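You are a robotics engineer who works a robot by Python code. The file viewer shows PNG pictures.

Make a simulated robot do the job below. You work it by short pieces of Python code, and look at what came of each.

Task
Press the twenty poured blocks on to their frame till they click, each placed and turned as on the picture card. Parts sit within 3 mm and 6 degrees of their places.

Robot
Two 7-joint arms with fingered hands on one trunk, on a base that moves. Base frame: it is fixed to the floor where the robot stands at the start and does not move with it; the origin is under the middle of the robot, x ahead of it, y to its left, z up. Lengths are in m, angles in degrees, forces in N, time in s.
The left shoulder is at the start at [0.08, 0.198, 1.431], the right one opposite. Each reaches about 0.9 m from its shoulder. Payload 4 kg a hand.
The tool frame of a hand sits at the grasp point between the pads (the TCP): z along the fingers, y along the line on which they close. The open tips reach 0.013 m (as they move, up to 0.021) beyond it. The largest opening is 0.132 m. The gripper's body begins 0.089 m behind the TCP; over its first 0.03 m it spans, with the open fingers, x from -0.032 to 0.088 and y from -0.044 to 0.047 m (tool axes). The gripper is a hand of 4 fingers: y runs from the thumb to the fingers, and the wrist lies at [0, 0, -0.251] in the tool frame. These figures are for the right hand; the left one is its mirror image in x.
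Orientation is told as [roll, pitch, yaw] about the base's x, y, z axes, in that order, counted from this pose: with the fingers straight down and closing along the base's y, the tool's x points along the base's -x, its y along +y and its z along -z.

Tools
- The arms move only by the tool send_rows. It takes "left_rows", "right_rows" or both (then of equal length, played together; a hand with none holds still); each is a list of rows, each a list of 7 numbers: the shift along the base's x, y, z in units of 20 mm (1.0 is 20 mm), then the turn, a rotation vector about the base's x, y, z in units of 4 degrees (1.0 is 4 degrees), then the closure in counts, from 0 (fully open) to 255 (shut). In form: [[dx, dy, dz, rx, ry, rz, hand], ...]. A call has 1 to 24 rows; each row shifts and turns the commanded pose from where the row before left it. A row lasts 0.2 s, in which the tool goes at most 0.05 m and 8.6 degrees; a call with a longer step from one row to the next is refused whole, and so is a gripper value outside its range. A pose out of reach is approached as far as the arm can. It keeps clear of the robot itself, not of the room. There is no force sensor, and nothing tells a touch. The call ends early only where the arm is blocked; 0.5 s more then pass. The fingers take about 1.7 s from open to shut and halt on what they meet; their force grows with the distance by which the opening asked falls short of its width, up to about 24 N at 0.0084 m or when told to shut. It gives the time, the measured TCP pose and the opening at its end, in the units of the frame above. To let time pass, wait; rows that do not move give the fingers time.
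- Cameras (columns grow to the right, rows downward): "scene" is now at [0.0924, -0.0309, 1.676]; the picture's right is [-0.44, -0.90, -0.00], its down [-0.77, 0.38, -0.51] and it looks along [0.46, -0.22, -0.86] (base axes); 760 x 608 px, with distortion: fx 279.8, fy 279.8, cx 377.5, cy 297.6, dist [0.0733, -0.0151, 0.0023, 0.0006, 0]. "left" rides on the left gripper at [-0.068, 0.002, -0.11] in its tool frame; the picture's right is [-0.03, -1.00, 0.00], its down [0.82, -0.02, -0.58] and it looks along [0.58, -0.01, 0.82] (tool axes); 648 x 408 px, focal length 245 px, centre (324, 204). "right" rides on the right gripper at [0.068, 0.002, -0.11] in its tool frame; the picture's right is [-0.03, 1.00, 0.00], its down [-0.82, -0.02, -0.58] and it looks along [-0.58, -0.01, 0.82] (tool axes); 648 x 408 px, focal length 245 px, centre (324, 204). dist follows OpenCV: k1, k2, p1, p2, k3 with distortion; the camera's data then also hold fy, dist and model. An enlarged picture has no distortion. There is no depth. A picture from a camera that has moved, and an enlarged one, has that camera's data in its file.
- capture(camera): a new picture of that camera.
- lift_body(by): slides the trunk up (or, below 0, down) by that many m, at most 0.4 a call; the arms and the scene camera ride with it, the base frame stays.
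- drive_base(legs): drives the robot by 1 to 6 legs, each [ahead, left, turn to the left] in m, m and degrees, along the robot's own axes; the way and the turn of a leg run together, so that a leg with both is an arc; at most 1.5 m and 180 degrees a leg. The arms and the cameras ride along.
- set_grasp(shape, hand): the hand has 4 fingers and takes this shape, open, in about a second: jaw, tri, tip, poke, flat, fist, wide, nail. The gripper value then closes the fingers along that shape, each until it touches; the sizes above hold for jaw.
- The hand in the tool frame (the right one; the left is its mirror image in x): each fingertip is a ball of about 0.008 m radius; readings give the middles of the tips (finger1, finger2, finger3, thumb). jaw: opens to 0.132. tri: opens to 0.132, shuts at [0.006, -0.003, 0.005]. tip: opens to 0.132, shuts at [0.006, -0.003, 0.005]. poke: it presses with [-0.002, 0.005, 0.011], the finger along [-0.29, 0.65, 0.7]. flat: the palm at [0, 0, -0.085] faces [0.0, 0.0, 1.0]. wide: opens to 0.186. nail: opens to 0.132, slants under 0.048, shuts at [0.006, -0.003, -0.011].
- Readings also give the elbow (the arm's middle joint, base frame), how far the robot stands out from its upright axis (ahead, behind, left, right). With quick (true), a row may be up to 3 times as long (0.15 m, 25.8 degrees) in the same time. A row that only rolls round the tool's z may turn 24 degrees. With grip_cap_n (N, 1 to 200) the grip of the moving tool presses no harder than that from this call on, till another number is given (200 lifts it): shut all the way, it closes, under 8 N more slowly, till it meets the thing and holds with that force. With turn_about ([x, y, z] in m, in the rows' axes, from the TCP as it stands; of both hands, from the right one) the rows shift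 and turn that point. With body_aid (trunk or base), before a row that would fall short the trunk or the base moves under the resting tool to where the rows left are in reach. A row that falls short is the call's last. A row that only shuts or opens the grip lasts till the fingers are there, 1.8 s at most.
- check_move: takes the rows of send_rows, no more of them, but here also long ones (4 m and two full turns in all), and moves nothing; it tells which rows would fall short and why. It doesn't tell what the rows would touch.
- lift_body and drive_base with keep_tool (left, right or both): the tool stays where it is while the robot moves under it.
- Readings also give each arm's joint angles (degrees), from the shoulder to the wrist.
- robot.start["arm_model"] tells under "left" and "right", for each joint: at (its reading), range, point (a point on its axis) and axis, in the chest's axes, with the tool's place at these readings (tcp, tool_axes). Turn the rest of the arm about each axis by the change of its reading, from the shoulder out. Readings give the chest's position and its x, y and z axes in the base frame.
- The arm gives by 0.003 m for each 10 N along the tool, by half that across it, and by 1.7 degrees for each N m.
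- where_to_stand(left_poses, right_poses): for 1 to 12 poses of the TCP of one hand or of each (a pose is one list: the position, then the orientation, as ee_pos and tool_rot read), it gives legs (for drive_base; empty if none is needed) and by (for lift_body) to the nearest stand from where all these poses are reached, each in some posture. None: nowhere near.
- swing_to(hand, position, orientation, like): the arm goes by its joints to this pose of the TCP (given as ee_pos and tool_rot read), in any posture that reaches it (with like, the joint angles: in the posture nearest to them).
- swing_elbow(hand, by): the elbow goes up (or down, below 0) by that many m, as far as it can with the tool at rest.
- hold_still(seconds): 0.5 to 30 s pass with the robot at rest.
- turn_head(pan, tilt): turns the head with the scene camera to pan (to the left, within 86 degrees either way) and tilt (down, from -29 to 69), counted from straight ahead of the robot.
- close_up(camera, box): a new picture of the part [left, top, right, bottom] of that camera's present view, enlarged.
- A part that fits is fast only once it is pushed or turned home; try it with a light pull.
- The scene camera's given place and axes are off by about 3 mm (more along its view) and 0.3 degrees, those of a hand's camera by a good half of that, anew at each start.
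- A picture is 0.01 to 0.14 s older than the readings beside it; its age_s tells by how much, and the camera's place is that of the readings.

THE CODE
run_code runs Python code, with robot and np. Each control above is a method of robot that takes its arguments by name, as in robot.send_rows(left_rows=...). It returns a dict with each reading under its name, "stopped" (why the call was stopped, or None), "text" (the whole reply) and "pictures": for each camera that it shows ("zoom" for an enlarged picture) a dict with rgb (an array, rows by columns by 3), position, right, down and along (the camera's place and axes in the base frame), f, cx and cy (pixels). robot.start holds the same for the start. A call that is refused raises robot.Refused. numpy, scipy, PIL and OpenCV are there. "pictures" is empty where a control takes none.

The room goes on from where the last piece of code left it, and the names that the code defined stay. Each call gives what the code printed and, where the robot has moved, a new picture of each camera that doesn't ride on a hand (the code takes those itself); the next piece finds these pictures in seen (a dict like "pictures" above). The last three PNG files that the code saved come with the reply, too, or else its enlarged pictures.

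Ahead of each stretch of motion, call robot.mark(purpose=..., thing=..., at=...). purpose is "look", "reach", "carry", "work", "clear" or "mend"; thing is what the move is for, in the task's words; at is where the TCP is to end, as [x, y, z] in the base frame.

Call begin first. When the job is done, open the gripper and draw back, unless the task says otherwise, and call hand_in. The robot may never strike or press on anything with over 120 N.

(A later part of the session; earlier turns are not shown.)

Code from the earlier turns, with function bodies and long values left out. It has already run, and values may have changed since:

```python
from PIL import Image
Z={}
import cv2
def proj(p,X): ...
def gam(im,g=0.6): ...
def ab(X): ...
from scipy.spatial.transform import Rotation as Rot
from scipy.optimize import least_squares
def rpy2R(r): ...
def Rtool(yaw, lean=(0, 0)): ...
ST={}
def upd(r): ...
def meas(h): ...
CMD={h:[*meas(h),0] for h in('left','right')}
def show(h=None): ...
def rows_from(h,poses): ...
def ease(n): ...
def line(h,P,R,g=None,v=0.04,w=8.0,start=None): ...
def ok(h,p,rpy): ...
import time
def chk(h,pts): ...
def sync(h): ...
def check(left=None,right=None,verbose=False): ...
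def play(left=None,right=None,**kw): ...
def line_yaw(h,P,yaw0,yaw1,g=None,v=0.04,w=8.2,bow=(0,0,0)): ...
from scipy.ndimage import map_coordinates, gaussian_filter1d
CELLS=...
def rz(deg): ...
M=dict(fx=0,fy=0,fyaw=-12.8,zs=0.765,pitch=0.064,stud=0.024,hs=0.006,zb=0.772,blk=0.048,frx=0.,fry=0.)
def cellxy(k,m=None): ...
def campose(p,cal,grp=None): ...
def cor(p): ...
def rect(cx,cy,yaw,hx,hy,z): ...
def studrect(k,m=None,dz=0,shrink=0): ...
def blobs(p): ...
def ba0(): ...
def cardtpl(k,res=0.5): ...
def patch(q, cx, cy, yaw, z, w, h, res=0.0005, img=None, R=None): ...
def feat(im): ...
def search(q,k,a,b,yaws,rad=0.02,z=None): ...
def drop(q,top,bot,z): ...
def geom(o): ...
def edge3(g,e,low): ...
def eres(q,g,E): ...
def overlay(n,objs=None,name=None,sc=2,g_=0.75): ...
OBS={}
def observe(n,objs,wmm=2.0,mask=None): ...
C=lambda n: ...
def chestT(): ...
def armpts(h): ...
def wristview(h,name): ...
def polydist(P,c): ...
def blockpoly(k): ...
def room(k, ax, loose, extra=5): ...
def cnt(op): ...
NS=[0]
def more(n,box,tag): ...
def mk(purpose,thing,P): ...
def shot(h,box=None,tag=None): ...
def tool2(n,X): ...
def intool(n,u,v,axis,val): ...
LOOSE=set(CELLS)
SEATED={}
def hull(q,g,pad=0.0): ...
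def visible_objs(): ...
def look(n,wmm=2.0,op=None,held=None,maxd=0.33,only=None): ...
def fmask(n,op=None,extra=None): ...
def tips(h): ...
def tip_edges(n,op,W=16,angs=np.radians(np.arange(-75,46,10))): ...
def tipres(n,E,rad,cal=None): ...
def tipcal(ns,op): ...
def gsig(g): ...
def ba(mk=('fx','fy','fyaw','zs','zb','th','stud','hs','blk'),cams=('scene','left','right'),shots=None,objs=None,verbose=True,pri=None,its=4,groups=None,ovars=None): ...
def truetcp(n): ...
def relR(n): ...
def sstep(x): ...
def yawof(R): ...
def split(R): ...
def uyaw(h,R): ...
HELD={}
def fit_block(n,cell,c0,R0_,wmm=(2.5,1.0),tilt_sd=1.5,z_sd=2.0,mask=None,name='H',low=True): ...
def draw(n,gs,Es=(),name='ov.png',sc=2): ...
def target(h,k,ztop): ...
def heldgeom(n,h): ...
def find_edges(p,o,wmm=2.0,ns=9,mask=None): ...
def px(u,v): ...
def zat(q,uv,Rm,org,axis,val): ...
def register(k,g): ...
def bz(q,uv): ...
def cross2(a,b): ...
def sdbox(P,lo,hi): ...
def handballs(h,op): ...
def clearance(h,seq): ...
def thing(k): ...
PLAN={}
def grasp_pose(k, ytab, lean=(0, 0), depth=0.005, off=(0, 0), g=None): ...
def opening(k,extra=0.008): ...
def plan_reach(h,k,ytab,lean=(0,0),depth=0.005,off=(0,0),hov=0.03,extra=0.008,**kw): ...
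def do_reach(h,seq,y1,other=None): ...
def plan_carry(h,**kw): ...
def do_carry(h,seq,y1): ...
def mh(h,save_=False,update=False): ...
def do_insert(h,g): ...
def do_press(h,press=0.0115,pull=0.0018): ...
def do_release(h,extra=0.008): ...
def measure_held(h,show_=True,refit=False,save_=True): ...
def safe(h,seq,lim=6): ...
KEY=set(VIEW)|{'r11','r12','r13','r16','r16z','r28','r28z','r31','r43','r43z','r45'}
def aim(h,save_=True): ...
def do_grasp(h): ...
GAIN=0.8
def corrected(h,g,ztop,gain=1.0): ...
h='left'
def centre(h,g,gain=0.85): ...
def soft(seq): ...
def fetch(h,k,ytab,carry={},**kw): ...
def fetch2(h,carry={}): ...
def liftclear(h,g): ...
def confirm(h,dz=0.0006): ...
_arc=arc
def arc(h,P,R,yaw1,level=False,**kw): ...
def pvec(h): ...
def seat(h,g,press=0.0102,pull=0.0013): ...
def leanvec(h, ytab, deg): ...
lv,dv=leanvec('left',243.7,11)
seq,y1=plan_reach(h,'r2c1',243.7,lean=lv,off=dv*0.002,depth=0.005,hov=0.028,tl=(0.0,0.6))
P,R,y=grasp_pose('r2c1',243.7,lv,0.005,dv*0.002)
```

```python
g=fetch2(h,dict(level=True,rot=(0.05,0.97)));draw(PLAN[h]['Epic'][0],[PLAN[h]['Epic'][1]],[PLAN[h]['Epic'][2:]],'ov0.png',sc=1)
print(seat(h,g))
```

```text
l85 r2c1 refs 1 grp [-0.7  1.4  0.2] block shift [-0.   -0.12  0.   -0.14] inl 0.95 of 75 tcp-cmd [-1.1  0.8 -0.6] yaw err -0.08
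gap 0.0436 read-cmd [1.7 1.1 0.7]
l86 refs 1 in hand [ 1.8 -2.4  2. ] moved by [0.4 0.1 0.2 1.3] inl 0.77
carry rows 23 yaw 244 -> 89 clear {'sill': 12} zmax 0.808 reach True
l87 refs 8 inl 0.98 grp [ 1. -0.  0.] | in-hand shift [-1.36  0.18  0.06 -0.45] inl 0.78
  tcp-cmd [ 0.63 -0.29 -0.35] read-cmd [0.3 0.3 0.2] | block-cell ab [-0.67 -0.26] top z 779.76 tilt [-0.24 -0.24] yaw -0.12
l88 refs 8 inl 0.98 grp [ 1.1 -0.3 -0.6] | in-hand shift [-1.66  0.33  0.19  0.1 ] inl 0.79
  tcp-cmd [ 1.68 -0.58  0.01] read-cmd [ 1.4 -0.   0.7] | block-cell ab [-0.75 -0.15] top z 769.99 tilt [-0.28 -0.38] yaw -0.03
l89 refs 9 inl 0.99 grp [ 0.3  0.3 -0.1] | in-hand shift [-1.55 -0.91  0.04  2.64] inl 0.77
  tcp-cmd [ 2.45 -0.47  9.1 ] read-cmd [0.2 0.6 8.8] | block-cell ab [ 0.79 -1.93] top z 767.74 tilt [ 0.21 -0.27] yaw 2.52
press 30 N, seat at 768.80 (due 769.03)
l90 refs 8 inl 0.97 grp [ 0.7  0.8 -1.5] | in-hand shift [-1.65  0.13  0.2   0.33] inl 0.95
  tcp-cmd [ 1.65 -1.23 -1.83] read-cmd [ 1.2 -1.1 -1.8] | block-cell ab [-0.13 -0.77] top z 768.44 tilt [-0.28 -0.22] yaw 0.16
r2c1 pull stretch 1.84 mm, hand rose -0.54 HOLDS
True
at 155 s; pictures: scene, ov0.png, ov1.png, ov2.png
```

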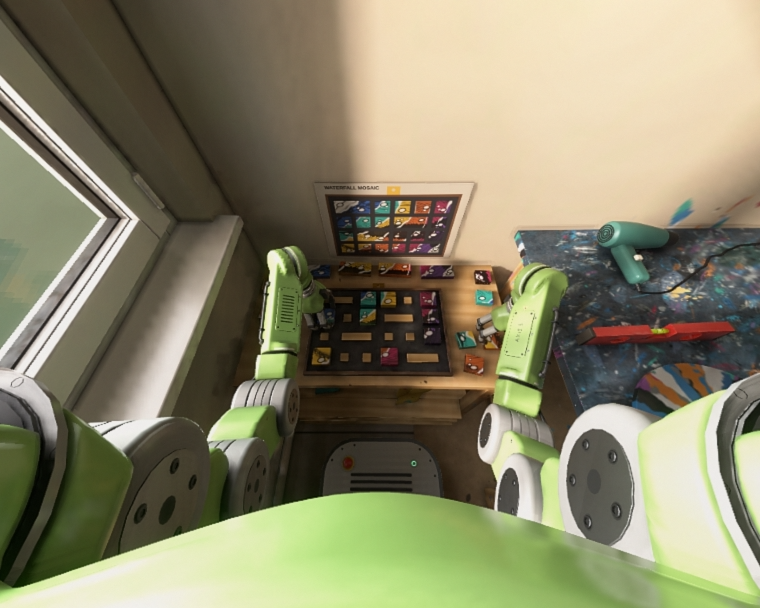

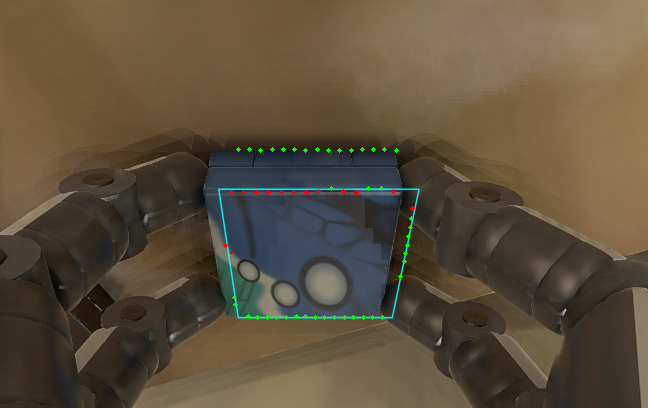

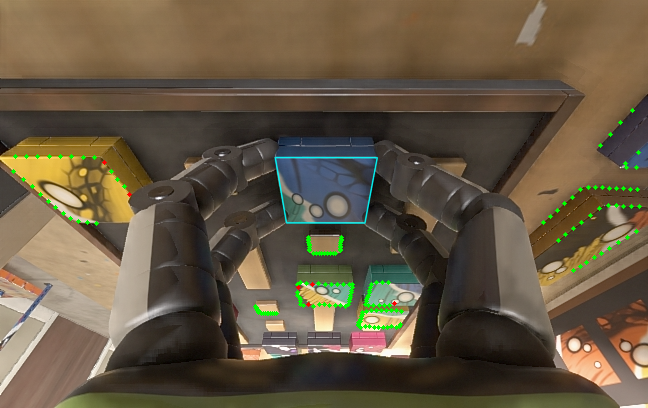

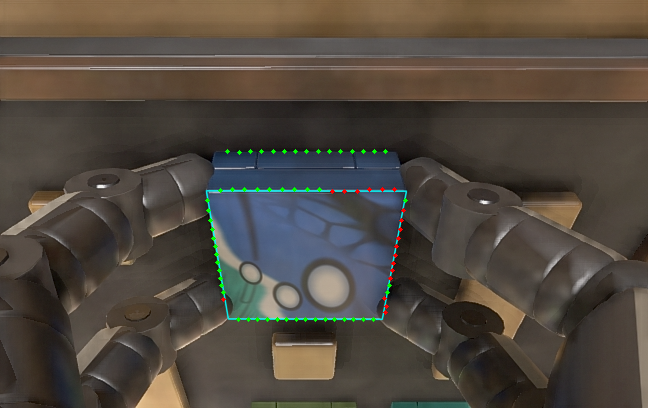

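```python
def do_grasp(h):
    pl=PLAN[h];k=pl['k'];mk('reach',thing(k),pl['P']);p0=CMD[h][0];P=pl['P'];g0=CMD[h][2]
    seq=[(np.r_[p0[:2]+(P-p0)[:2]*min(1,s*2.2),p0[2]+(P-p0)[2]*s],pl['R'],g0) for s in (0.33,0.66,0.9,1.0)]
    w=0.048 if CELLS[k][2]==1 else 0.112
    seq.append((P,pl['R'],cnt(w-0.0088)));play(**{h:seq})
    gap=ST[h+'_finger_gap'];print('gap',gap,'read-cmd',((meas(h)[0]-CMD[h][0])*1000).round(1))
    assert w-0.008<gap<w+0.001,'grip looks wrong'
    g=pl['g'];HELD[h]=dict(k=k,t=(g[0]-pl['Ptrue'])@pl['Rtrue'],R=pl['Rtrue'].T@g[1]);HELD[h]['t'][1]=0.0002
    n=shot(h);n2=more(n,[170,60,500,268] if CELLS[k][2]==1 else [110,40,540,310],n+'z');LOOSE.discard(k)
    for w_ in (2.8,1.2):
        u=look(n,held=g,wmm=w_)
        if len(u)>=3: ba(mk=(),cams=(),shots=[n],objs=[],verbose=False,its=5)
    gh=heldgeom(n,h);c0=gh[0].copy()
    if len(u)>=3: c0[2]=0.5*(c0[2]+g[0][2])
    g2,E,r,x=fit_block(n2,k,c0,gh[1],tilt_sd=0.05,z_sd=0.08,wmm=(2.8,1.5,0.8));p,R=truetcp(n)
    HELD[h]['t']=(g2[0]-p)@R;HELD[h]['R']=R.T@rz(x[5])@gh[1];print(n,'refs',len(u),'in hand',(HELD[h]['t']*1000).round(1),'moved by',x[[0,1,2,5]].round(1),'inl %.2f'%np.mean(np.abs(r)<1.5))
    draw(n2,[g2],[(E,r)],'ov0.png',sc=1)
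_fb=fit_block
def fit_block(n,cell,c0,R0_,wmm=(2.5,1.0),**kw):
    if len(wmm)==2: wmm=(wmm[0]+0.4,1.5,wmm[1])
    return _fb(n,cell,c0,R0_,wmm=wmm,**kw)
q=cor(Z['wl']);p,R=truetcp('l84');im=cv2.resize(gam(Z['wl']['rgb'],0.6)[290:450,400:580],None,fx=6,fy=6,interpolation=cv2.INTER_CUBIC)
def dot(Xt,col):
    u=(proj(q,p+R@np.array(Xt))+.5-[400,290])*6;cv2.circle(im,tuple(map(int,u)),4,col,-1)
for y in(-0.02,0,0.02):
    for x,z,col in [(-0.068,-0.11,(255,0,0)),(-0.088,-0.119,(0,255,0)),(-0.095,-0.125,(0,0,255)),(-0.075,-0.14,(255,255,0))]: dot([x,y,z],col)
Image.fromarray(im).save('a.png')
q=cor(Z['l85']);Image.fromarray(gam(Z['l85']['rgb'],0.7)).save('b.png')
```

```text
at 155 s; pictures: a.png, b.png
```

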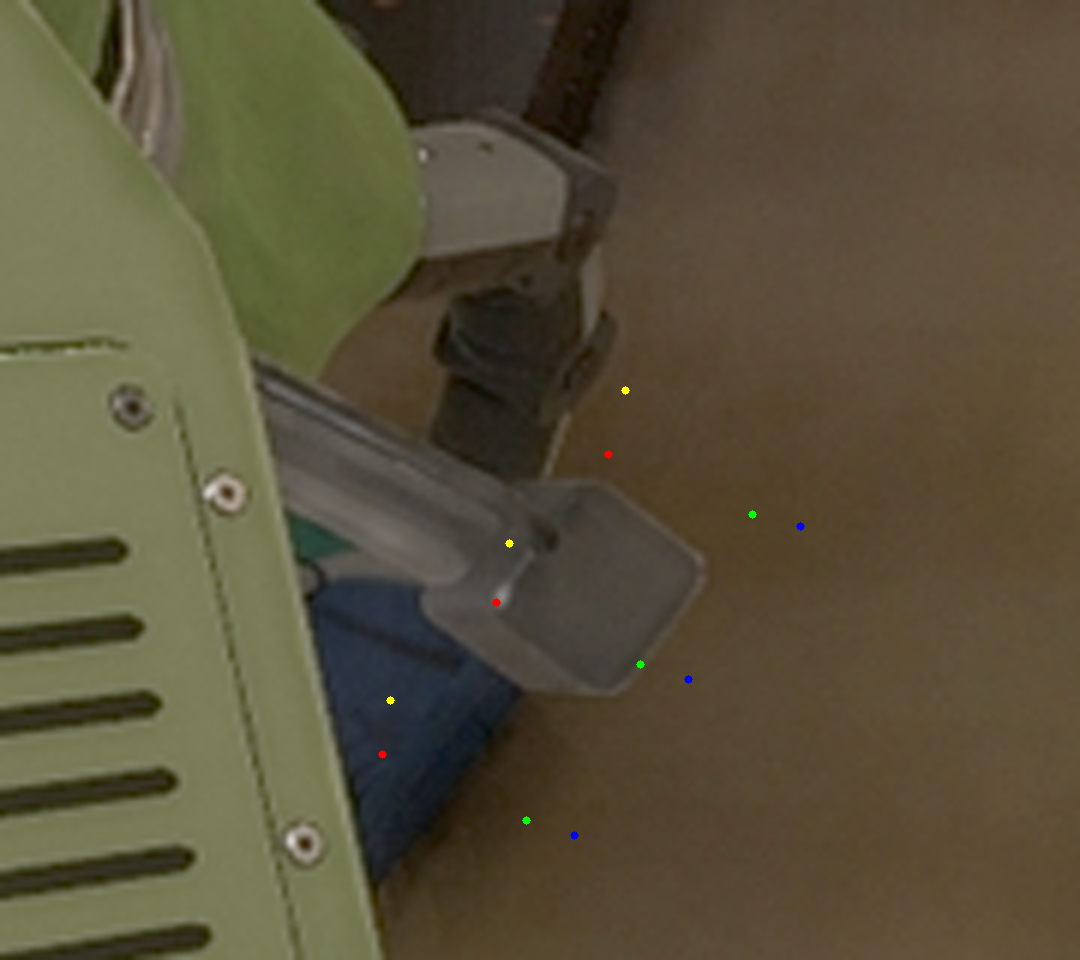

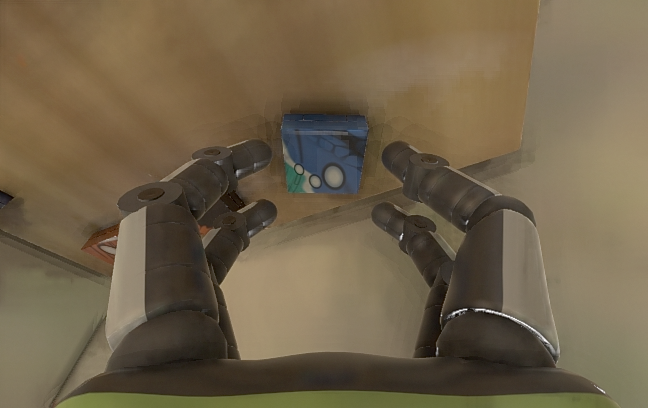

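```python
def handballs(h,op):
    m=1 if h=='right' else -1;yt=op/2+0.008;B=[]
    for x in(0.018,-0.018):
        for s in(1,-1):
            B+=[([x,s*yt,0.005],0.008),([x,s*(0.0455+(yt-0.037)*0.66),-0.02],0.012),([x,s*(0.049+(yt-0.037)*0.3),-0.055],0.0145),([x*0.8,s*0.03,-0.1],0.018)]
    B+=[([m*0.073,0.002,-0.118],0.018),([0,0,-0.15],0.04),([0,0,-0.2],0.045),([0,0,-0.251],0.052)]
    return np.array([b[0] for b in B]),np.array([b[1] for b in B])
do_release(h)
lv,dv=leanvec('left',83,-10.5);print(lv)
seq,y1=plan_reach(h,'r3c4',83,lean=lv,off=-dv*0.002,depth=0.005,hov=0.028,tl=(0.0,0.75),v=0.03,w=6)
print([np.degrees(split(s[1])[0]).round(0).tolist() for s in seq])
```

```text
[ -1.2796 -10.4217]
r3c4 rows 9 clear {'left wall': 11, 'sill': 12} zmax 0.809 reach True
[[-11.0, 3.0, 0.0], [-10.0, 2.0, 0.0], [-6.0, 1.0, 0.0], [-0.0, -1.0, -0.0], [5.0, -2.0, 0.0], [9.0, -3.0, 0.0], [10.0, -4.0, 0.0], [10.0, -4.0, 0.0], [10.0, -4.0, 0.0]]
at 157 s; pictures: scene
```

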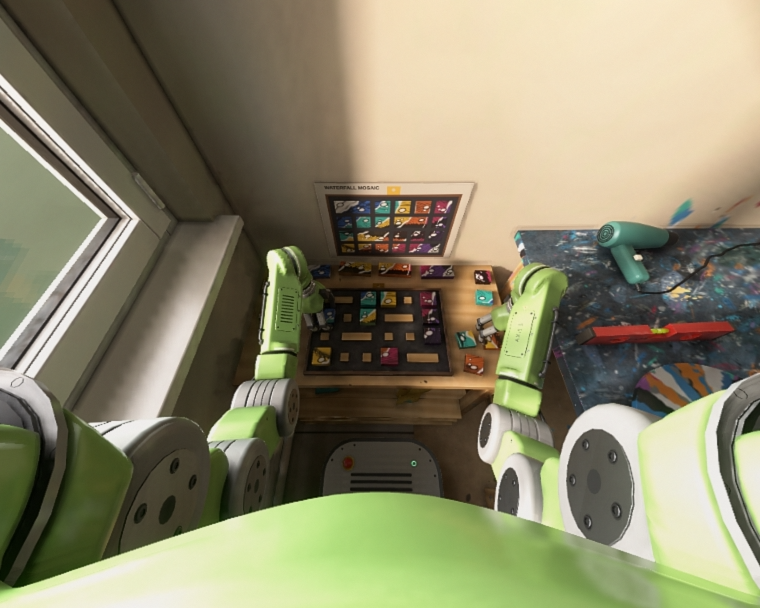

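```python
do_reach(h,soft(seq),y1);show(h);print(aim(h))
```

```text
left ab [0.6835 0.2644 0.7852] rot [0.1, -10.4, 70.6] err mm [2.9 0.7 0.2] deg [-0.06  0.13  0.41] gap 0.056 q [13.3, 7.6, 28.2, 65.4, 128.9, 120.1, -62.8]
t 158.9 stopped None chest [0.1331, -0.1171, 1.2926]
l91 r3c4 refs 3 grp [ 0.1  0.7 -1.1] block shift [-0.01 -0.11 -0.   -0.11] inl 0.97 of 60 tcp-cmd [2.3 0.1 0.4] yaw err 0.26
True
at 159 s; pictures: scene, ov0.png
```

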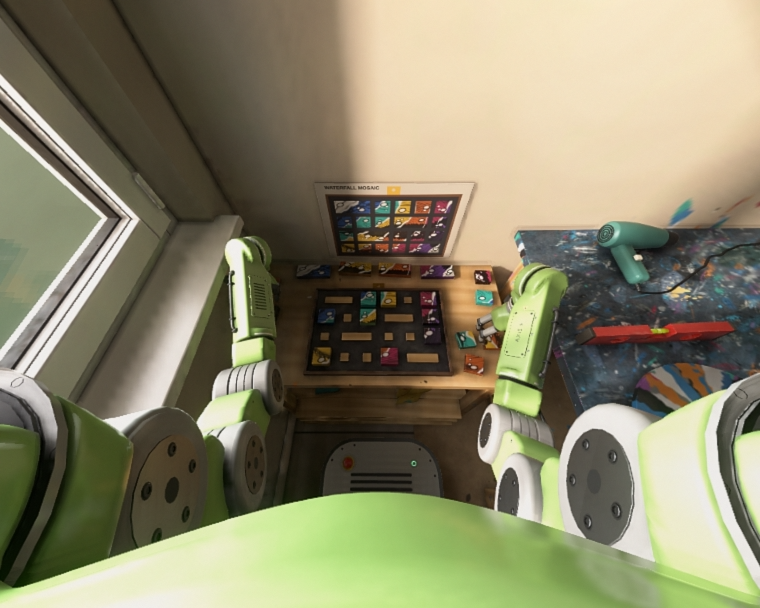

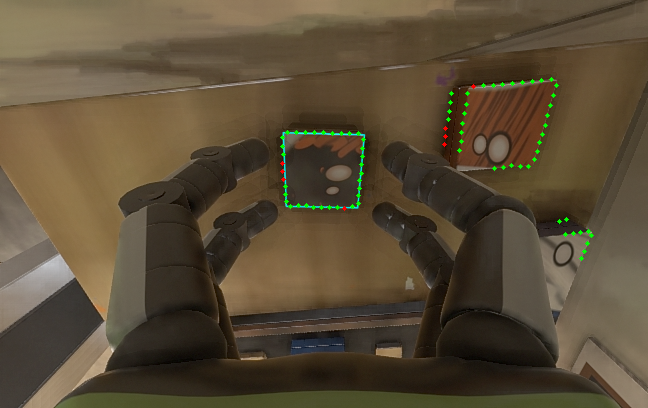

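```python
g=fetch2(h,dict(level=True,rot=(0.1,0.97)));print(seat(h,g))
```

```text
l92 r3c4 refs 3 grp [ 0.1  0.7 -1.1] block shift [ 0.   -0.09 -0.   -0.1 ] inl 0.97 of 60 tcp-cmd [2.4 0.1 0.4] yaw err 0.25
gap 0.0434 read-cmd [1.5 1.  0.6]
l93 refs 2 in hand [-3.5  1.2  0.6] moved by [-0.7  1.  -0.1 -0.2] inl 0.95
carry rows 17 yaw 83 -> 180 clear {'left wall': 11, 'sill': 13} zmax 0.806 reach True
l94 refs 12 inl 0.91 grp [ 0.2  1.  -0.6] | in-hand shift [-0.03  0.11 -0.12 -0.19] inl 0.97
  tcp-cmd [0.13 0.96 1.19] read-cmd [0.8 1.3 1.5] | block-cell ab [-0.14  1.07] top z 781.12 tilt [-0.02  0.23] yaw -0.21
l95 refs 10 inl 0.85 grp [ 0.1 -0.  -0.3] | in-hand shift [ 0.05  0.   -0.01  0.08] inl 0.96
  tcp-cmd [0.33 0.69 2.07] read-cmd [-0.9  0.8  0.7] | block-cell ab [0.27 0.01] top z 770.30 tilt [-0.08  0.17] yaw -0.14
l96 refs 9 inl 0.76 grp [-0.1  0.7  1.1] | in-hand shift [ 0.69  1.12  0.06 -0.3 ] inl 0.96
  tcp-cmd [ 0.81 -0.45 12.31] read-cmd [ 0.3 -1.3 11.1] | block-cell ab [0.29 0.2 ] top z 769.08 tilt [-0.03 -0.8 ] yaw -0.12
press 34 N, seat at 770.28 (due 769.03)
l97 refs 11 inl 0.78 grp [ 0.9  1.2 -0.3] | in-hand shift [ 0.23  0.37 -0.02  0.04] inl 0.93
  tcp-cmd [-0.12  0.45  1.18] read-cmd [ 0.2 -0.   0.7] | block-cell ab [-0.05  0.05] top z 770.67 tilt [0.   0.04] yaw 0.20
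r3c4 pull stretch 0.89 mm, hand rose 0.41 HOLDS
True
at 168 s; pictures: scene, ov0.png, ov1.png, ov2.png
```

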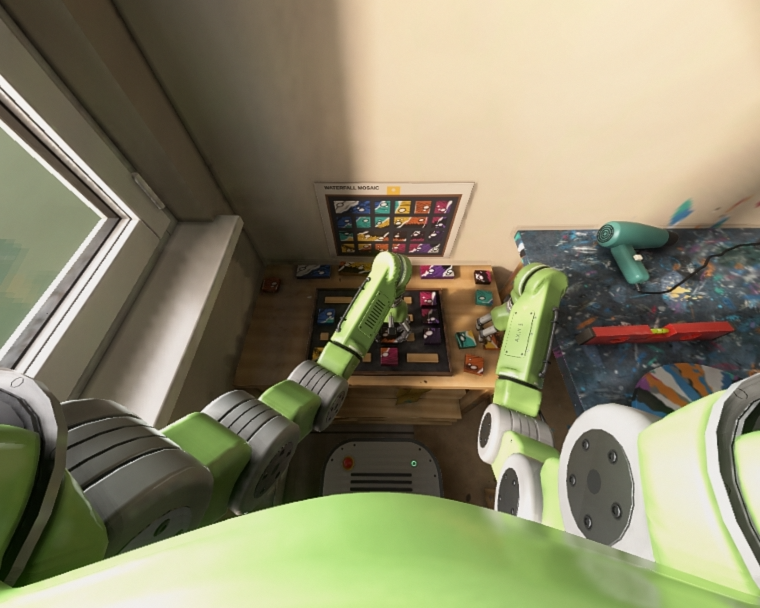

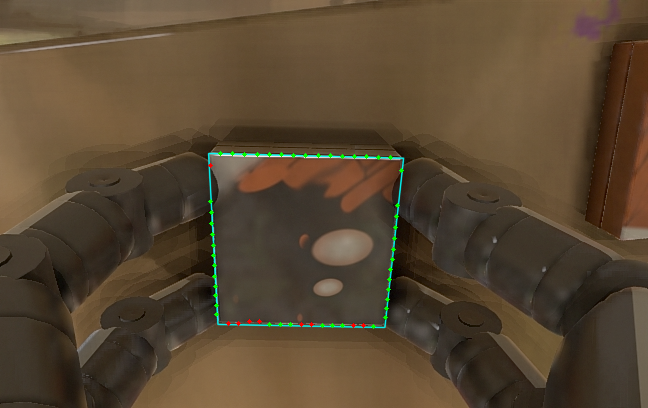

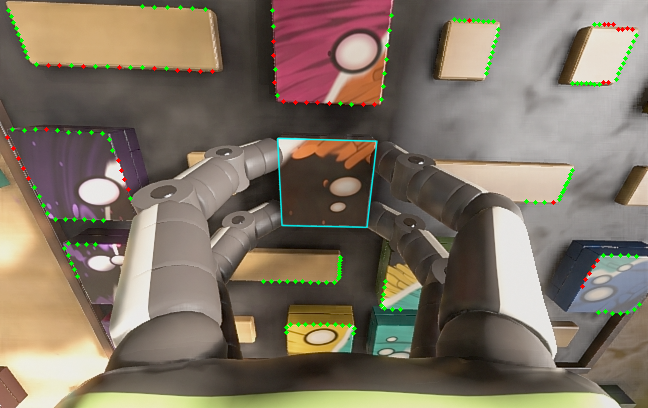

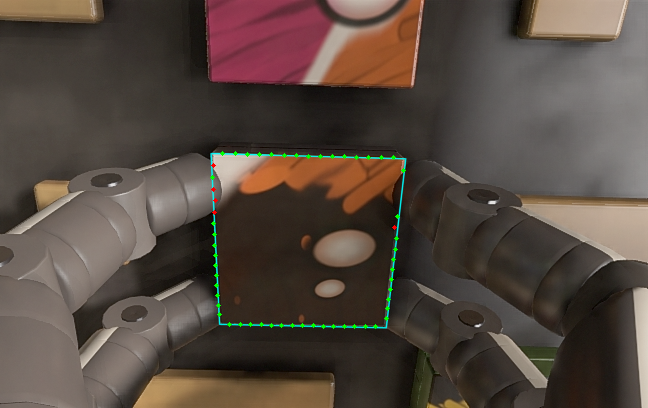

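```python
confirm(h,0.001)
```

```text
l98 refs 11 inl 0.79 grp [ 0.9  1.3 -0.3] | in-hand shift [ 0.23  0.37 -0.02  0.04] inl 0.91
  tcp-cmd [-0.14  0.45  1.18] read-cmd [ 0.2 -0.   0.7] | block-cell ab [-0.07  0.05] top z 770.67 tilt [0.   0.04] yaw 0.20
l99 refs 11 inl 0.82 grp [1.2 0.1 0.1] | in-hand shift [ 0.14  0.24 -0.04  0.04] inl 0.95
  tcp-cmd [0.47 1.03 0.66] read-cmd [ 1.5  0.6 -0.6] | block-cell ab [0.34 0.61] top z 771.14 tilt [-0.02  0.12] yaw 0.19
moved 0.48 of 1.0 HOLDS
at 169 s; pictures: scene, 522_zoom.png, 526_zoom.png
```

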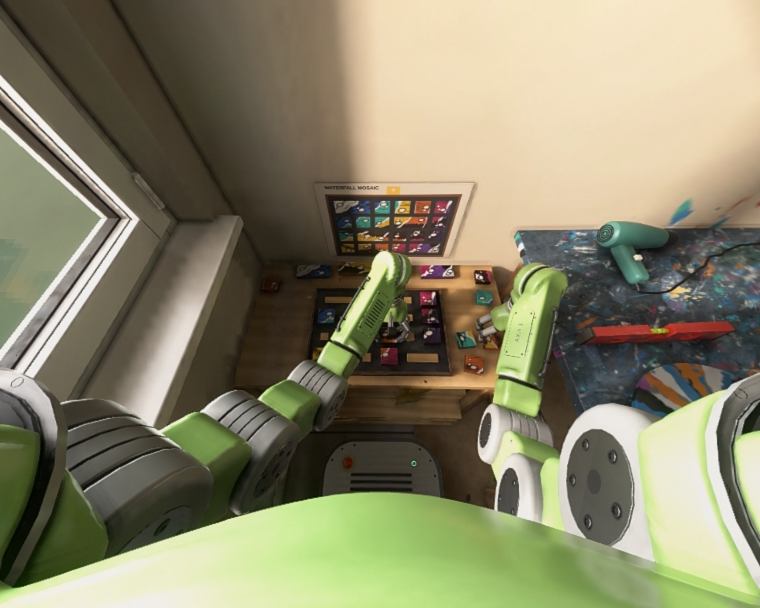

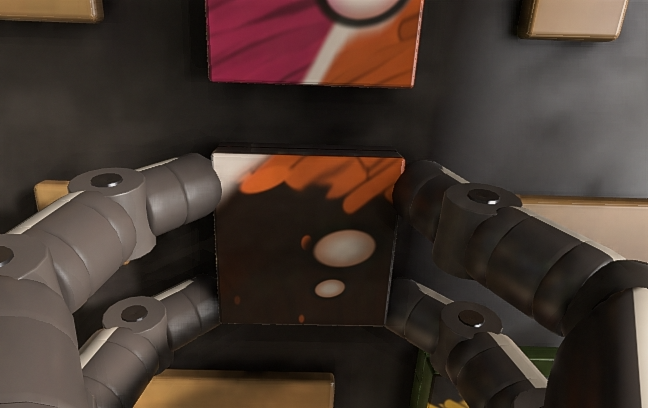

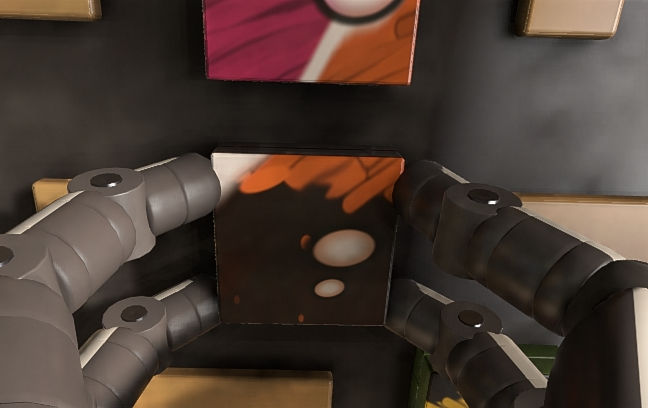

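```python
confirm(h,0.001)
```

```text
l100 refs 11 inl 0.82 grp [1.1 0.  0.1] | in-hand shift [ 0.15  0.25 -0.05  0.03] inl 0.97
  tcp-cmd [0.46 1.01 0.67] read-cmd [ 1.5  0.6 -0.6] | block-cell ab [0.33 0.6 ] top z 771.13 tilt [-0.02  0.11] yaw 0.18
l101 refs 11 inl 0.78 grp [ 0.1  0.2 -1.1] | in-hand shift [ 0.16  0.26 -0.04  0.04] inl 0.93
  tcp-cmd [0.11 1.04 0.72] read-cmd [ 0.9  0.1 -0.1] | block-cell ab [-0.01  0.55] top z 772.19 tilt [-0.03  0.08] yaw 0.19
moved 1.05 of 1.0 FREE
at 170 s; pictures: scene, 529_zoom.png, 533_zoom.png
```

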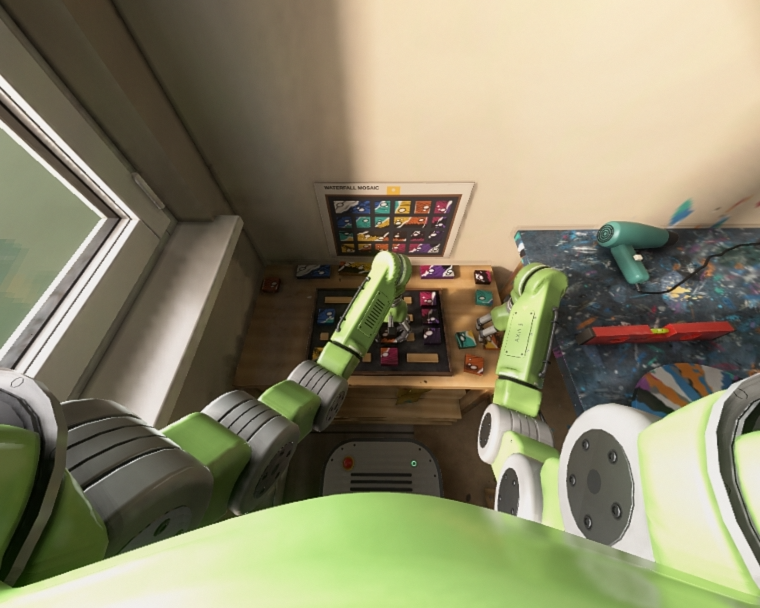

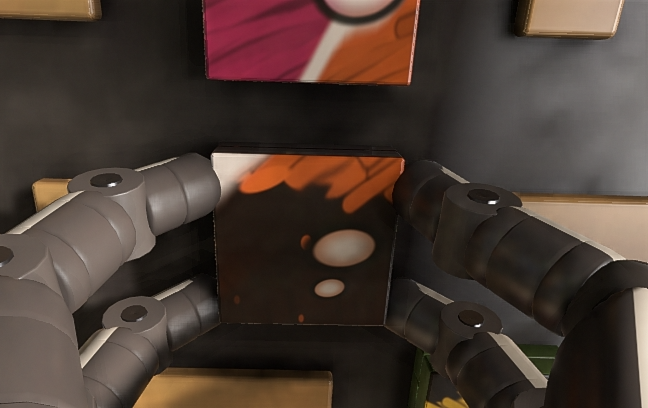

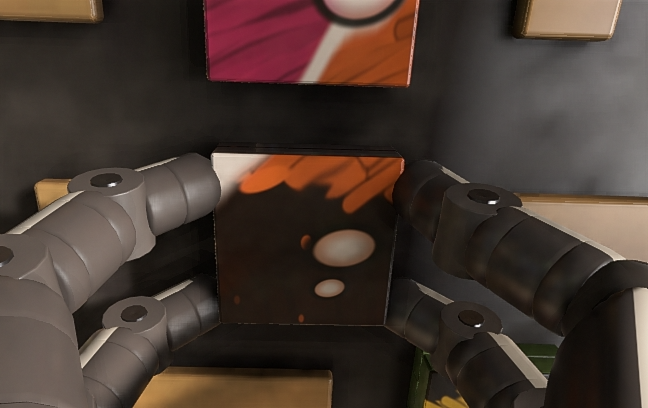

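```python
from scipy.ndimage import gaussian_filter
def facepatch(n,c,R,hs,res=0.0003,inset=0.003):
    q=cor(Z[n]);w=int(2*(hs[1]-inset)/res);h_=int(2*(hs[0]-inset)/res)
    ly=-(np.arange(w)-(w-1)/2)*res;lx=-(np.arange(h_)-(h_-1)/2)*res;LY,LX=np.meshgrid(ly,lx)
    uv=proj(q,np.stack([LX,LY,0*LX],-1)@R.T+c);im=Z[n].setdefault('gray',gaussian_filter(Z[n]['rgb'].astype(np.float64),(0.7,0.7,0)))
    Pt=np.stack([map_coordinates(im[...,i],[uv[...,1],uv[...,0]],order=1,mode='nearest') for i in range(3)],-1)
    D=gaussian_filter(Pt,(1,1,0))-gaussian_filter(Pt,(6,6,0));e=np.sqrt(gaussian_filter((D**2).mean(-1),14)+9)
    return D/e[...,None]
def track(nref,gref,n,g0,sd=(5,5,3,3,3,5)):
    T=facepatch(nref,gref[0],gref[1],gref[2])
    def pose(x): return g0[0]+x[:3]*1e-3,Rot.from_rotvec(np.radians(x[3:])).as_matrix()@g0[1]
    def f(x): return np.r_[((facepatch(n,*pose(x),gref[2])-T)[::2,::2]).ravel()*0.12,x/np.array(sd)*0.3]
    s=least_squares(f,np.zeros(6),jac=lambda x:np.stack([(f(x+e*0.02)-f(x-e*0.02))/0.04 for e in np.eye(6)],1),max_nfev=15,xtol=1e-3)
    c,R=pose(s.x);I=facepatch(n,c,R,gref[2]);return (c,R,*g0[2:]),np.corrcoef(I.ravel(),T.ravel())[0,1]
def rep(k,g): return 'ab %s z %.2f tilt(a,b axes) %s yaw %.2f'%(ab((g[0]-cellxy(k))*1000)[:2].round(2),g[0][2]*1000,ab(np.r_[Rot.from_matrix(g[1]).as_euler('xyz',degrees=True)[:2]*0,0]+np.degrees(np.cross([0,0,1],g[1][:,2])))[:2].round(2),(Rot.from_matrix(g[1]).as_euler('xyz',degrees=True)[2]-M['fyaw']+180)%360-180)
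gref=PLAN['left']['g'];t0=time.time()
for n in ['l93','l94','l95','l96','l97','l99','l101']:
    g,cc=track('l92z',gref,n+'z',heldgeom(n,'left'));p,R=truetcp(n);print(n,'%.2f'%cc,rep('r3c4',g),'in hand',((g[0]-p)@R*1000).round(2))
print(time.time()-t0)
```

```text
l93 0.92 ab [ 82.27 375.33] z 757.49 tilt(a,b axes) [-0.26 -1.2 ] yaw -97.12 in hand [-3.06  0.87  2.02]
l94 0.95 ab [0.21 1.4 ] z 780.04 tilt(a,b axes) [0.03 0.73] yaw 0.31 in hand [-2.99  0.79  1.74]
l95 0.96 ab [0.49 0.34] z 769.53 tilt(a,b axes) [0.32 0.47] yaw 0.28 in hand [-3.13  0.77  1.47]
l96 0.96 ab [0.31 0.41] z 769.10 tilt(a,b axes) [0.08 0.08] yaw 0.25 in hand [-3.09 -0.33  0.6 ]
l97 0.96 ab [0.12 0.39] z 770.06 tilt(a,b axes) [-0.11  0.51] yaw 0.56 in hand [-3.09  0.37  1.3 ]
l99 0.95 ab [0.55 0.97] z 770.40 tilt(a,b axes) [-0.15  0.6 ] yaw 0.55 in hand [-3.09  0.49  1.45]
l101 0.96 ab [0.22 0.92] z 771.38 tilt(a,b axes) [0.1  0.54] yaw 0.60 in hand [-3.04  0.47  1.52]
26.42128872871399
at 170 s; pictures: none, as the robot has not moved
```

```python
def refgeom(k,nz):
    g0=geom(k);return fit_block(nz,k,g0[0],g0[1],tilt_sd=0.02,z_sd=0.03,wmm=(2.0,0.8))[0]
def seatguess(k,z):
    nn=CELLS[k][2];return (cellxy(k)+[0,0,z],rz(M['fyaw']),np.array([M['blk']/2,(M['blk']+(nn-1)*0.064)/2]),M['th'],0)
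HIST={'r1c4':('r13',['r25','r26','r27']),'r1c3':('r28z',['r36','r37','r38','r41','r42']),'r1c6':('r43z',['r46','r47']),'r2c6':('r48z',['r51','r52']),'r2c3':('l53z',['l58','l59','l60']),'r4c4':('l61z',['l64','l65']),'r3c6':('l66z',['l69','l70','l71']),'r4c1':('l72z',['l76','l77','l79','l80','l81','l83']),'r2c1':('l85z',['l88','l89','l90'])}
for k_,(nr,ns) in HIST.items():
    gr=refgeom(k_,nr)
    for n in ns:
        ba(mk=(),cams=(),shots=[n,n+'z'],objs=[],verbose=False,its=4)
        g,cc=track(nr,gr,n+'z',seatguess(k_,M['zseat']),sd=(5,5,3,0.5,0.5,5));p,R=truetcp(n);print(k_,n,'%.2f'%cc,rep(k_,g),'in hand',((g[0]-p)@R*1000).round(2))
```

```text
r1c4 r25 0.92 ab [-0.08 -0.31] z 769.15 tilt(a,b axes) [0.06 0.18] yaw -0.11 in hand [ 0.25  0.16 -2.07]
r1c4 r26 0.91 ab [-0.07 -0.36] z 769.19 tilt(a,b axes) [-0.02  0.1 ] yaw -0.17 in hand [ 0.48  1.08 -3.55]
r1c4 r27 0.92 ab [-0.03 -0.34] z 769.14 tilt(a,b axes) [0.04 0.11] yaw -0.15 in hand [ 0.29  0.43 -2.18]
r1c3 r36 0.95 ab [-0.11 -0.17] z 769.03 tilt(a,b axes) [ 0.01 -0.01] yaw 0.16 in hand [ 0.82  0.91 -1.64]
r1c3 r37 0.95 ab [-0.1  -0.17] z 769.09 tilt(a,b axes) [0.04 0.  ] yaw 0.18 in hand [ 0.66  0.61 -0.5 ]
r1c3 r38 0.95 ab [-0.17 -0.22] z 769.14 tilt(a,b axes) [-0.   -0.06] yaw 0.14 in hand [ 0.64  0.17 -0.17]
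r1c3 r41 0.95 ab [-0.13 -0.47] z 770.21 tilt(a,b axes) [0.02 0.15] yaw -0.34 in hand [ 0.55  0.3  -0.33]
r1c3 r42 0.95 ab [-0.14 -0.22] z 769.11 tilt(a,b axes) [-0.02  0.  ] yaw -0.32 in hand [ 0.65  0.62 -0.56]
r1c6 r46 0.93 ab [ 0.02 -0.1 ] z 771.69 tilt(a,b axes) [-0.56  0.37] yaw -0.86 in hand [ 1.58  0.25 -2.73]
r1c6 r47 0.93 ab [ 0.33 -0.75] z 769.54 tilt(a,b axes) [0.12 0.36] yaw -0.80 in hand [ 1.49  0.43 -2.17]
r2c6 r51 0.95 ab [-0.14 -0.54] z 770.01 tilt(a,b axes) [ 0.23 -0.44] yaw -0.29 in hand [ 0.14 -0.09  0.46]
r2c6 r52 0.95 ab [ 0.34 -0.15] z 768.88 tilt(a,b axes) [ 0.03 -0.17] yaw -0.29 in hand [ 0.1  -0.14  0.52]
r2c3 l58 0.95 ab [ 0.69 -0.64] z 769.94 tilt(a,b axes) [ 0.08 -0.22] yaw -0.22 in hand [-0.01  0.54 -0.71]
r2c3 l59 0.95 ab [ 0.28 -0.18] z 768.83 tilt(a,b axes) [ 0.06 -0.18] yaw -0.26 in hand [ 0.05  0.23 -1.12]
r2c3 l60 0.95 ab [ 0.28 -0.18] z 768.83 tilt(a,b axes) [ 0.07 -0.19] yaw -0.22 in hand [ 0.17  0.3  -0.93]
r4c4 l64 0.97 ab [-0.32 -0.09] z 770.36 tilt(a,b axes) [-0.15 -0.  ] yaw -0.26 in hand [ 0.01  0.43 -0.91]
r4c4 l65 0.97 ab [0.39 0.12] z 769.32 tilt(a,b axes) [-0.1   0.19] yaw -0.37 in hand [ 0.25  0.25 -0.51]
r3c6 l69 0.75 ab [-0.17  0.58] z 770.15 tilt(a,b axes) [ 0.46 -0.53] yaw 0.90 in hand [ 0.98  0.15 -0.35]
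r3c6 l70 0.75 ab [0.57 0.13] z 768.95 tilt(a,b axes) [ 0.29 -0.31] yaw 0.96 in hand [ 1.05 -0.14 -1.08]
r3c6 l71 0.75 ab [0.57 0.16] z 769.00 tilt(a,b axes) [ 0.35 -0.33] yaw 1.00 in hand [ 1.27  0.13 -0.17]
r4c1 l76 0.97 ab [0.42 0.08] z 768.99 tilt(a,b axes) [ 0.07 -0.03] yaw -0.24 in hand [ 1.78  0.48 -2.17]
r4c1 l77 0.98 ab [-0.18 -0.31] z 771.32 tilt(a,b axes) [ 0.05 -0.05] yaw -0.28 in hand [ 1.79  0.46 -1.27]
r4c1 l79 0.97 ab [ 0.03 -0.26] z 769.71 tilt(a,b axes) [ 0.08 -0.04] yaw 0.22 in hand [ 1.75  0.47 -1.33]
r4c1 l80 0.97 ab [0.31 0.03] z 768.95 tilt(a,b axes) [0.07 0.01] yaw 0.16 in hand [ 1.7  -0.16 -2.96]
r4c1 l81 0.97 ab [0.41 0.03] z 768.96 tilt(a,b axes) [ 0.12 -0.02] yaw 0.18 in hand [ 1.83  0.02 -1.8 ]
r4c1 l83 0.97 ab [0.35 0.  ] z 768.97 tilt(a,b axes) [ 0.13 -0.04] yaw 0.21 in hand [ 1.83  0.   -1.6 ]
r2c1 l88 0.97 ab [-0.83  0.05] z 770.28 tilt(a,b axes) [-0.57 -0.41] yaw 0.14 in hand [1.95 0.7  1.51]
r2c1 l89 0.97 ab [-0.15 -0.59] z 768.95 tilt(a,b axes) [-0.04 -0.06] yaw 0.23 in hand [2.14 1.16 0.77]
r2c1 l90 0.97 ab [-0.16 -0.57] z 768.84 tilt(a,b axes) [-0.15 -0.03] yaw 0.20 in hand [2.16 0.58 1.43]
at 170 s; pictures: none, as the robot has not moved
```

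```python
def facepatch(n,c,R,hs,res=0.00035,inset=0.003):
    q=cor(Z[n]);w=int(2*(hs[1]-inset)/res);h_=int(2*(hs[0]-inset)/res)
    ly=-(np.arange(w)-(w-1)/2)*res;lx=-(np.arange(h_)-(h_-1)/2)*res;LY,LX=np.meshgrid(ly,lx)
    if 'gray' not in Z[n]: Z[n]['gray']=gaussian_filter(Z[n]['rgb'].astype(np.float64),(0.7,0.7,0))
    uv=proj(q,np.stack([LX,LY,0*LX],-1)@R.T+c);im=Z[n]['gray']
    Pt=np.stack([map_coordinates(im[...,i],[uv[...,1],uv[...,0]],order=1,mode='nearest') for i in range(3)],-1)
    D=cv2.GaussianBlur(Pt,(0,0),1)-cv2.GaussianBlur(Pt,(0,0),5);e=np.sqrt(cv2.GaussianBlur((D**2).mean(-1),(0,0),12)+9)
    return D/e[...,None]
def measure_held(h,show_=True,refit=False,save_=True):
    H=HELD[h];k=H['k'];n=shot(h);box=[170,60,500,268] if CELLS[k][2]==1 else [110,40,540,310];n2=more(n,box,n+'z')
    for w in (2.8,1.2):
        gh=heldgeom(n,h);u=look(n,held=gh,wmm=w);look(n2,held=gh,wmm=w)
        ba(mk=(),cams=(),shots=[n,n2],objs=[],verbose=False,its=5)
    gh=heldgeom(n,h);g,cc=track(*PLAN[h]['ref'],n2,gh,sd=(5,5,3,0.6,0.6,5))
    p,R=truetcp(n);d=(g[0]-cellxy(k))*1000
    rs=np.concatenate([eres(cor(Z[nn]),geom(o),E_) for (nn,o),E_ in OBS.items() if nn==n])
    H['dz']=(p-CMD[h][0])[2]*1000;H['q']=(np.mean(np.abs(rs)<1),cc,np.hypot(d[0],d[1]));H['now']=((g[0]-p)@R,R.T@g[1])
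    print(n,'refs %d inl %.2f match %.2f'%(len(u),H['q'][0],cc),'tcp-cmd',((p-CMD[h][0])*1000).round(1),rep(k,g),'in hand',(H['now'][0]*1000).round(1))
    if save_: draw(n,[g],[(E_,eres(cor(Z[n]),geom(o),E_)) for (nn,o),E_ in OBS.items() if nn==n],'ov1.png',sc=1);draw(n2,[g],[],'ov2.png',sc=1)
    return g,n
def mh(h,save_=False,update=False):
    g,n=measure_held(h,save_=save_)
    if update: HELD[h]['t'],HELD[h]['R']=HELD[h]['now']
    return g,n
_aim=aim
def aim(h,save_=True):
    r=_aim(h,save_);n='%s%d'%(h[0],NS[0]+10);PLAN[h]['ref']=(n+'z',PLAN[h]['g']);return r
def corrected(h,g,ztop,gain=1.0,level=0.0):
    k=HELD[h]['k'];dy=Rot.from_matrix(rz(M['fyaw'])@g[1].T).as_euler('xyz',degrees=True)[2]
    dR=rz(dy*gain)@Rot.from_rotvec(np.cross(g[1][:,2],[0,0,1.])*level).as_matrix()
    c=cellxy(k)+[0,0,ztop];c[:2]=g[0][:2]+(c[:2]-g[0][:2])*gain;return c+dR@(CMD[h][0]-g[0]),dR@CMD[h][1]
def seat(h,g,press=0.0098,pull=0.0014):
    H=HELD[h];k=H['k']
    assert H['q'][0]>0.5 and H['q'][1]>0.6 and H['q'][2]<5,'measure doubtful'
    if H['q'][2]>2.5: g=centre(h,g)
    P,Rt=corrected(h,g,M['zseat']+0.0009,GAIN,level=0.7);mk('work',thing(k),P);p0=CMD[h][0];gg=CMD[h][2]
    play(**{h:[(np.r_[P[:2],p0[2]+(P[2]-p0[2])*s],Rt,gg) for s in (0.08,0.35,0.7,1.0)]})
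    g,n=mh(h);KEY.add(n);gap=g[0][2]-M['zseat'];free=H['dz'];t_free=H['now'][0]
    if gap>0.004: print('did not go on');mh(h,True);return False
    P,Rt=corrected(h,g,M['zseat'],0.7,level=0.5);mk('work',thing(k),P);v=pvec(h)
    play(**{h:[(P+v*dz,Rt,gg) for dz in (-press*0.5,-press,-press)]})
    g2,n=mh(h);F=(H['dz']-free)/0.3;give=(t_free-H['now'][0])[2];zn=truetcp(n)[0][2]+min(give*0.8,F*0.000035)
    print('press %.0f N, block at %.2f (due %.2f), was %.2f above; pads gave %.2f'%(F,g2[0][2]*1000,M['zseat']*1000,(g[0][2]-g2[0][2])*1000,give*1000))
    if g2[0][2]>M['zseat']+0.0009: print('too high');return False
    Pn=np.r_[P[:2],zn-free*1e-3];H['seat']=g2
    play(**{h:[(Pn+v*dz,Rt,gg) for dz in (-press*0.45,-0.0012,0.0003,pull)]})
    g,n=mh(h,save_=True);lag=free-H['dz'];rise=(g[0][2]-g2[0][2])*1000
    held=rise<0.22 and lag>0.9;H['last']=(g,lag,rise)
    print(k,'pull stretch %.2f mm, block rose %.2f'%(lag,rise),'HOLDS' if held else 'LOOSE' if rise>0.5 else 'NOT SURE')
    if held: register(k,g)
    return held
def confirm(h,dz=0.0007):
    H=HELD[h];k=H['k'];SEATED.pop(k,None);P,Rt,gg=CMD[h];mk('work',thing(k),P)
    play(**{h:[(P+pvec(h)*dz,Rt,gg)]});g,n=mh(h);rise=(g[0][2]-H['seat'][0][2])*1000;ok_=rise<0.28
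    print('block rose %.2f'%rise,'HOLDS' if ok_ else 'LOOSE')
    if ok_: register(k,g)
    H['last']=(g,0,rise);return ok_
def seat_until(h,g,tries=3):
    for i in range(tries):
        if seat(h,g): return True
        H=HELD[h]
        if 'last' not in H: return False
        g,lag,rise=H.pop('last')
        if rise<=0.5:
            if confirm(h): return True
            g=H.pop('last')[0]
        if i<tries-1: print('-- lift clear and press again');g,n=liftclear(h,g)
    return False
PLAN['left']['ref']=('l92z',PLAN['left']['g']);SEATED.pop('r3c4',None)
g,n=mh(h,update=True);g,n=liftclear(h,g);print(seat_until(h,g,1))
```

```text
l102 refs 11 inl 0.81 match 0.96 tcp-cmd [0.1 1.  0.7] ab [0.28 0.93] z 771.32 tilt(a,b axes) [-0.02  0.28] yaw 0.55 in hand [-3.   0.5  1.6]
l103 refs 11 inl 0.89 match 0.95 tcp-cmd [-0.2  0.2  0.8] ab [-0.19 -0.85] z 779.64 tilt(a,b axes) [-0.18  0.42] yaw 0.16 in hand [-3.   0.4  1.6]
l104 refs 9 inl 0.81 match 0.95 tcp-cmd [-0.3  0.6  1.2] ab [-0.17  0.2 ] z 770.36 tilt(a,b axes) [ 0.38 -0.05] yaw 0.16 in hand [-3.   0.4  1.5]
l105 refs 9 inl 0.79 match 0.96 tcp-cmd [ 0.6  0.1 10.1] ab [0.31 0.4 ] z 768.93 tilt(a,b axes) [ 0.11 -0.38] yaw 0.09 in hand [-2.9 -0.2  0.7]
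press 30 N, block at 768.93 (due 769.03), was 1.42 above; pads gave 0.83
l106 refs 9 inl 0.76 match 0.96 tcp-cmd [-0.4  0.9  1.3] ab [-0.12  0.51] z 770.79 tilt(a,b axes) [0.11 0.06] yaw -0.06 in hand [-3.   0.3  1.1]
r3c4 pull stretch -0.14 mm, block rose 1.85 LOOSE
False
at 174 s; pictures: scene, ov1.png, ov2.png
```

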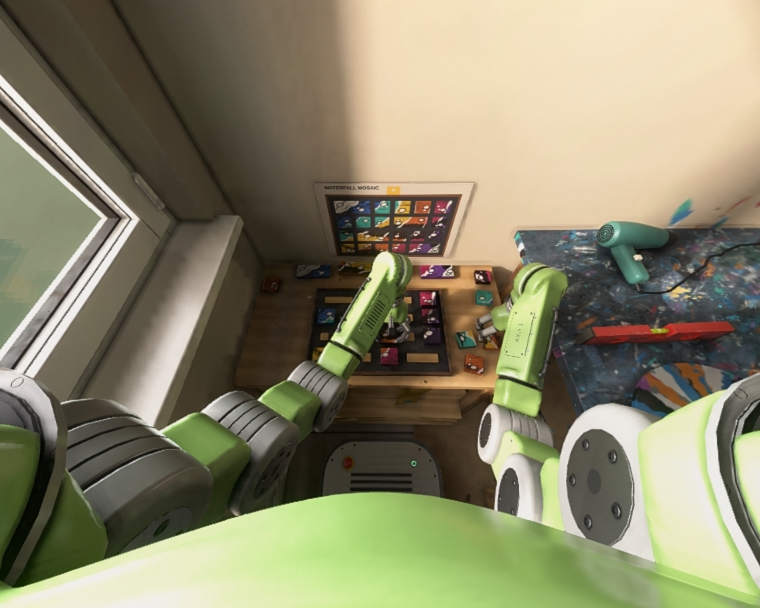

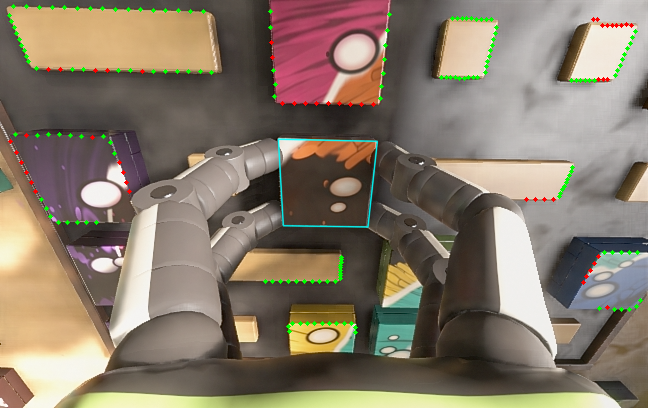

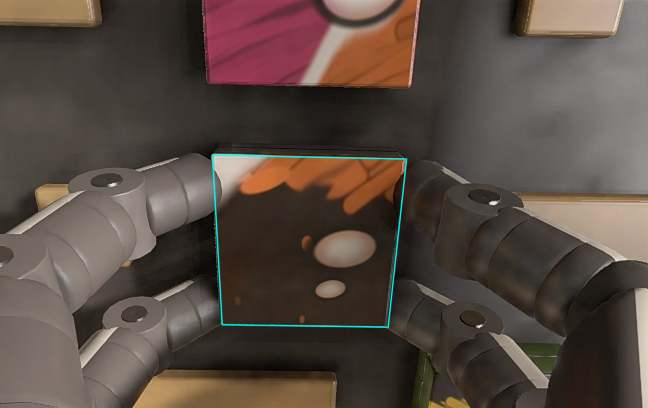

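```python
g,n=mh(h,update=True);g,n=liftclear(h,g);print(seat(h,g,press=0.0056,pull=0.0008))
```

```text
l107 refs 9 inl 0.76 match 0.96 tcp-cmd [-0.4  0.9  1.3] ab [-0.12  0.51] z 770.78 tilt(a,b axes) [0.1  0.08] yaw -0.07 in hand [-3.   0.3  1.1]
l108 refs 11 inl 0.86 match 0.95 tcp-cmd [-0.3  0.8  0.6] ab [ 0.24 -0.07] z 778.75 tilt(a,b axes) [0.04 0.15] yaw -0.07 in hand [-3.   0.3  1.2]
l109 refs 9 inl 0.80 match 0.96 tcp-cmd [-0.1  0.7  0.9] ab [ 0.18 -0.  ] z 770.38 tilt(a,b axes) [0.13 0.22] yaw -0.05 in hand [-3.1  0.2  1.1]
l110 refs 10 inl 0.76 match 0.96 tcp-cmd [0.7 0.7 6.3] ab [0.39 0.33] z 768.88 tilt(a,b axes) [ 0.13 -0.26] yaw -0.09 in hand [-3.1  0.   0.9]
press 18 N, block at 768.88 (due 769.03), was 1.50 above; pads gave 0.15
l111 refs 10 inl 0.79 match 0.96 tcp-cmd [0.2 1.1 0.3] ab [0.33 0.48] z 768.97 tilt(a,b axes) [ 0.15 -0.17] yaw -0.09 in hand [-3.   0.2  1.1]
r3c4 pull stretch 0.63 mm, block rose 0.09 NOT SURE
False
at 178 s; pictures: scene, ov1.png, ov2.png
```

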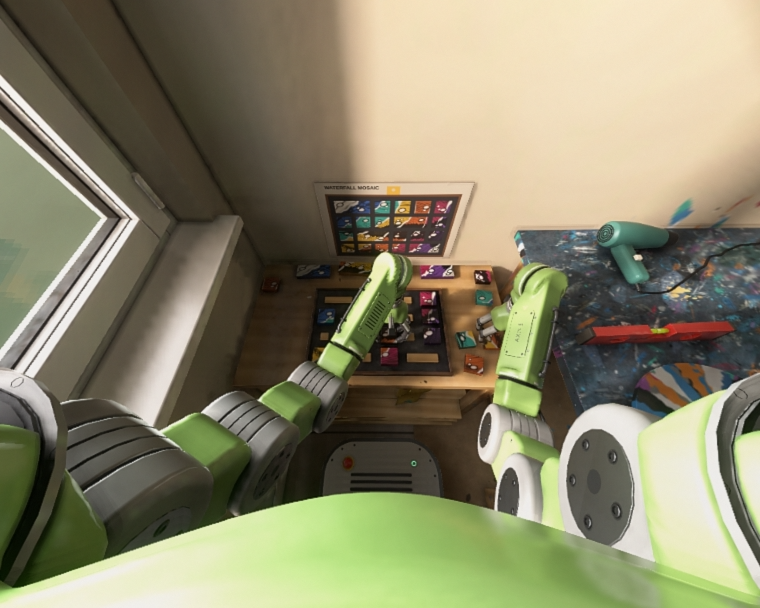

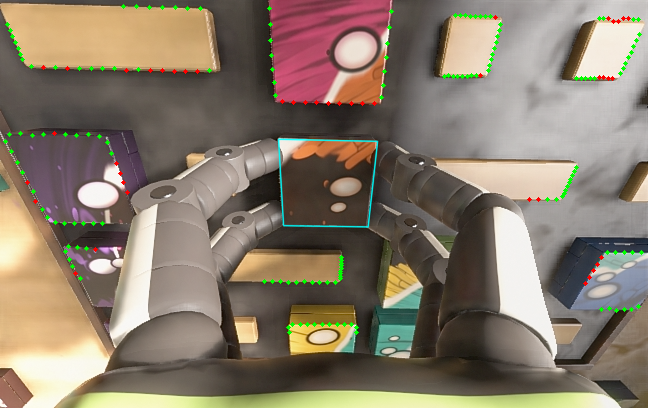

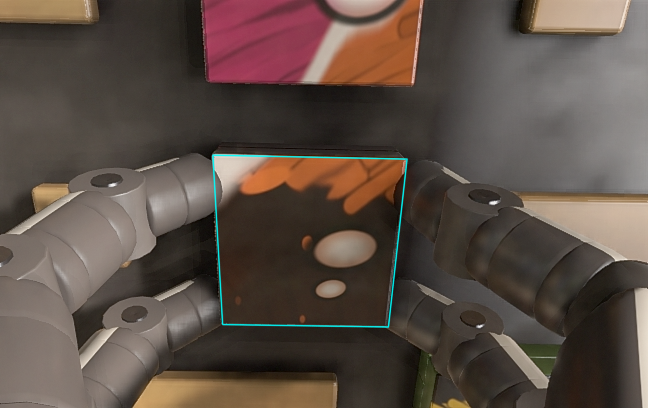

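```python
print(confirm(h,0.0007));show(h)
```

```text
l112 refs 10 inl 0.79 match 0.96 tcp-cmd [-0.1  1.3 -0.2] ab [0.29 0.46] z 768.94 tilt(a,b axes) [ 0.19 -0.14] yaw -0.07 in hand [-2.8  0.3  1.3]
block rose 0.06 HOLDS
True
left ab [ 0.6021 -0.1091  0.7694] rot [-0.1, -9.9, 167.2] err mm [ 0.6  1.  -0.5] deg [ 0.24 -0.16  0.07] gap 0.0442 q [-28.6, 19.6, 5.5, 75.4, 130.0, 140.7, 65.1]
t 178.3 stopped None chest [0.1328, -0.1159, 1.2928]
at 178 s; pictures: scene, 576_zoom.png
```

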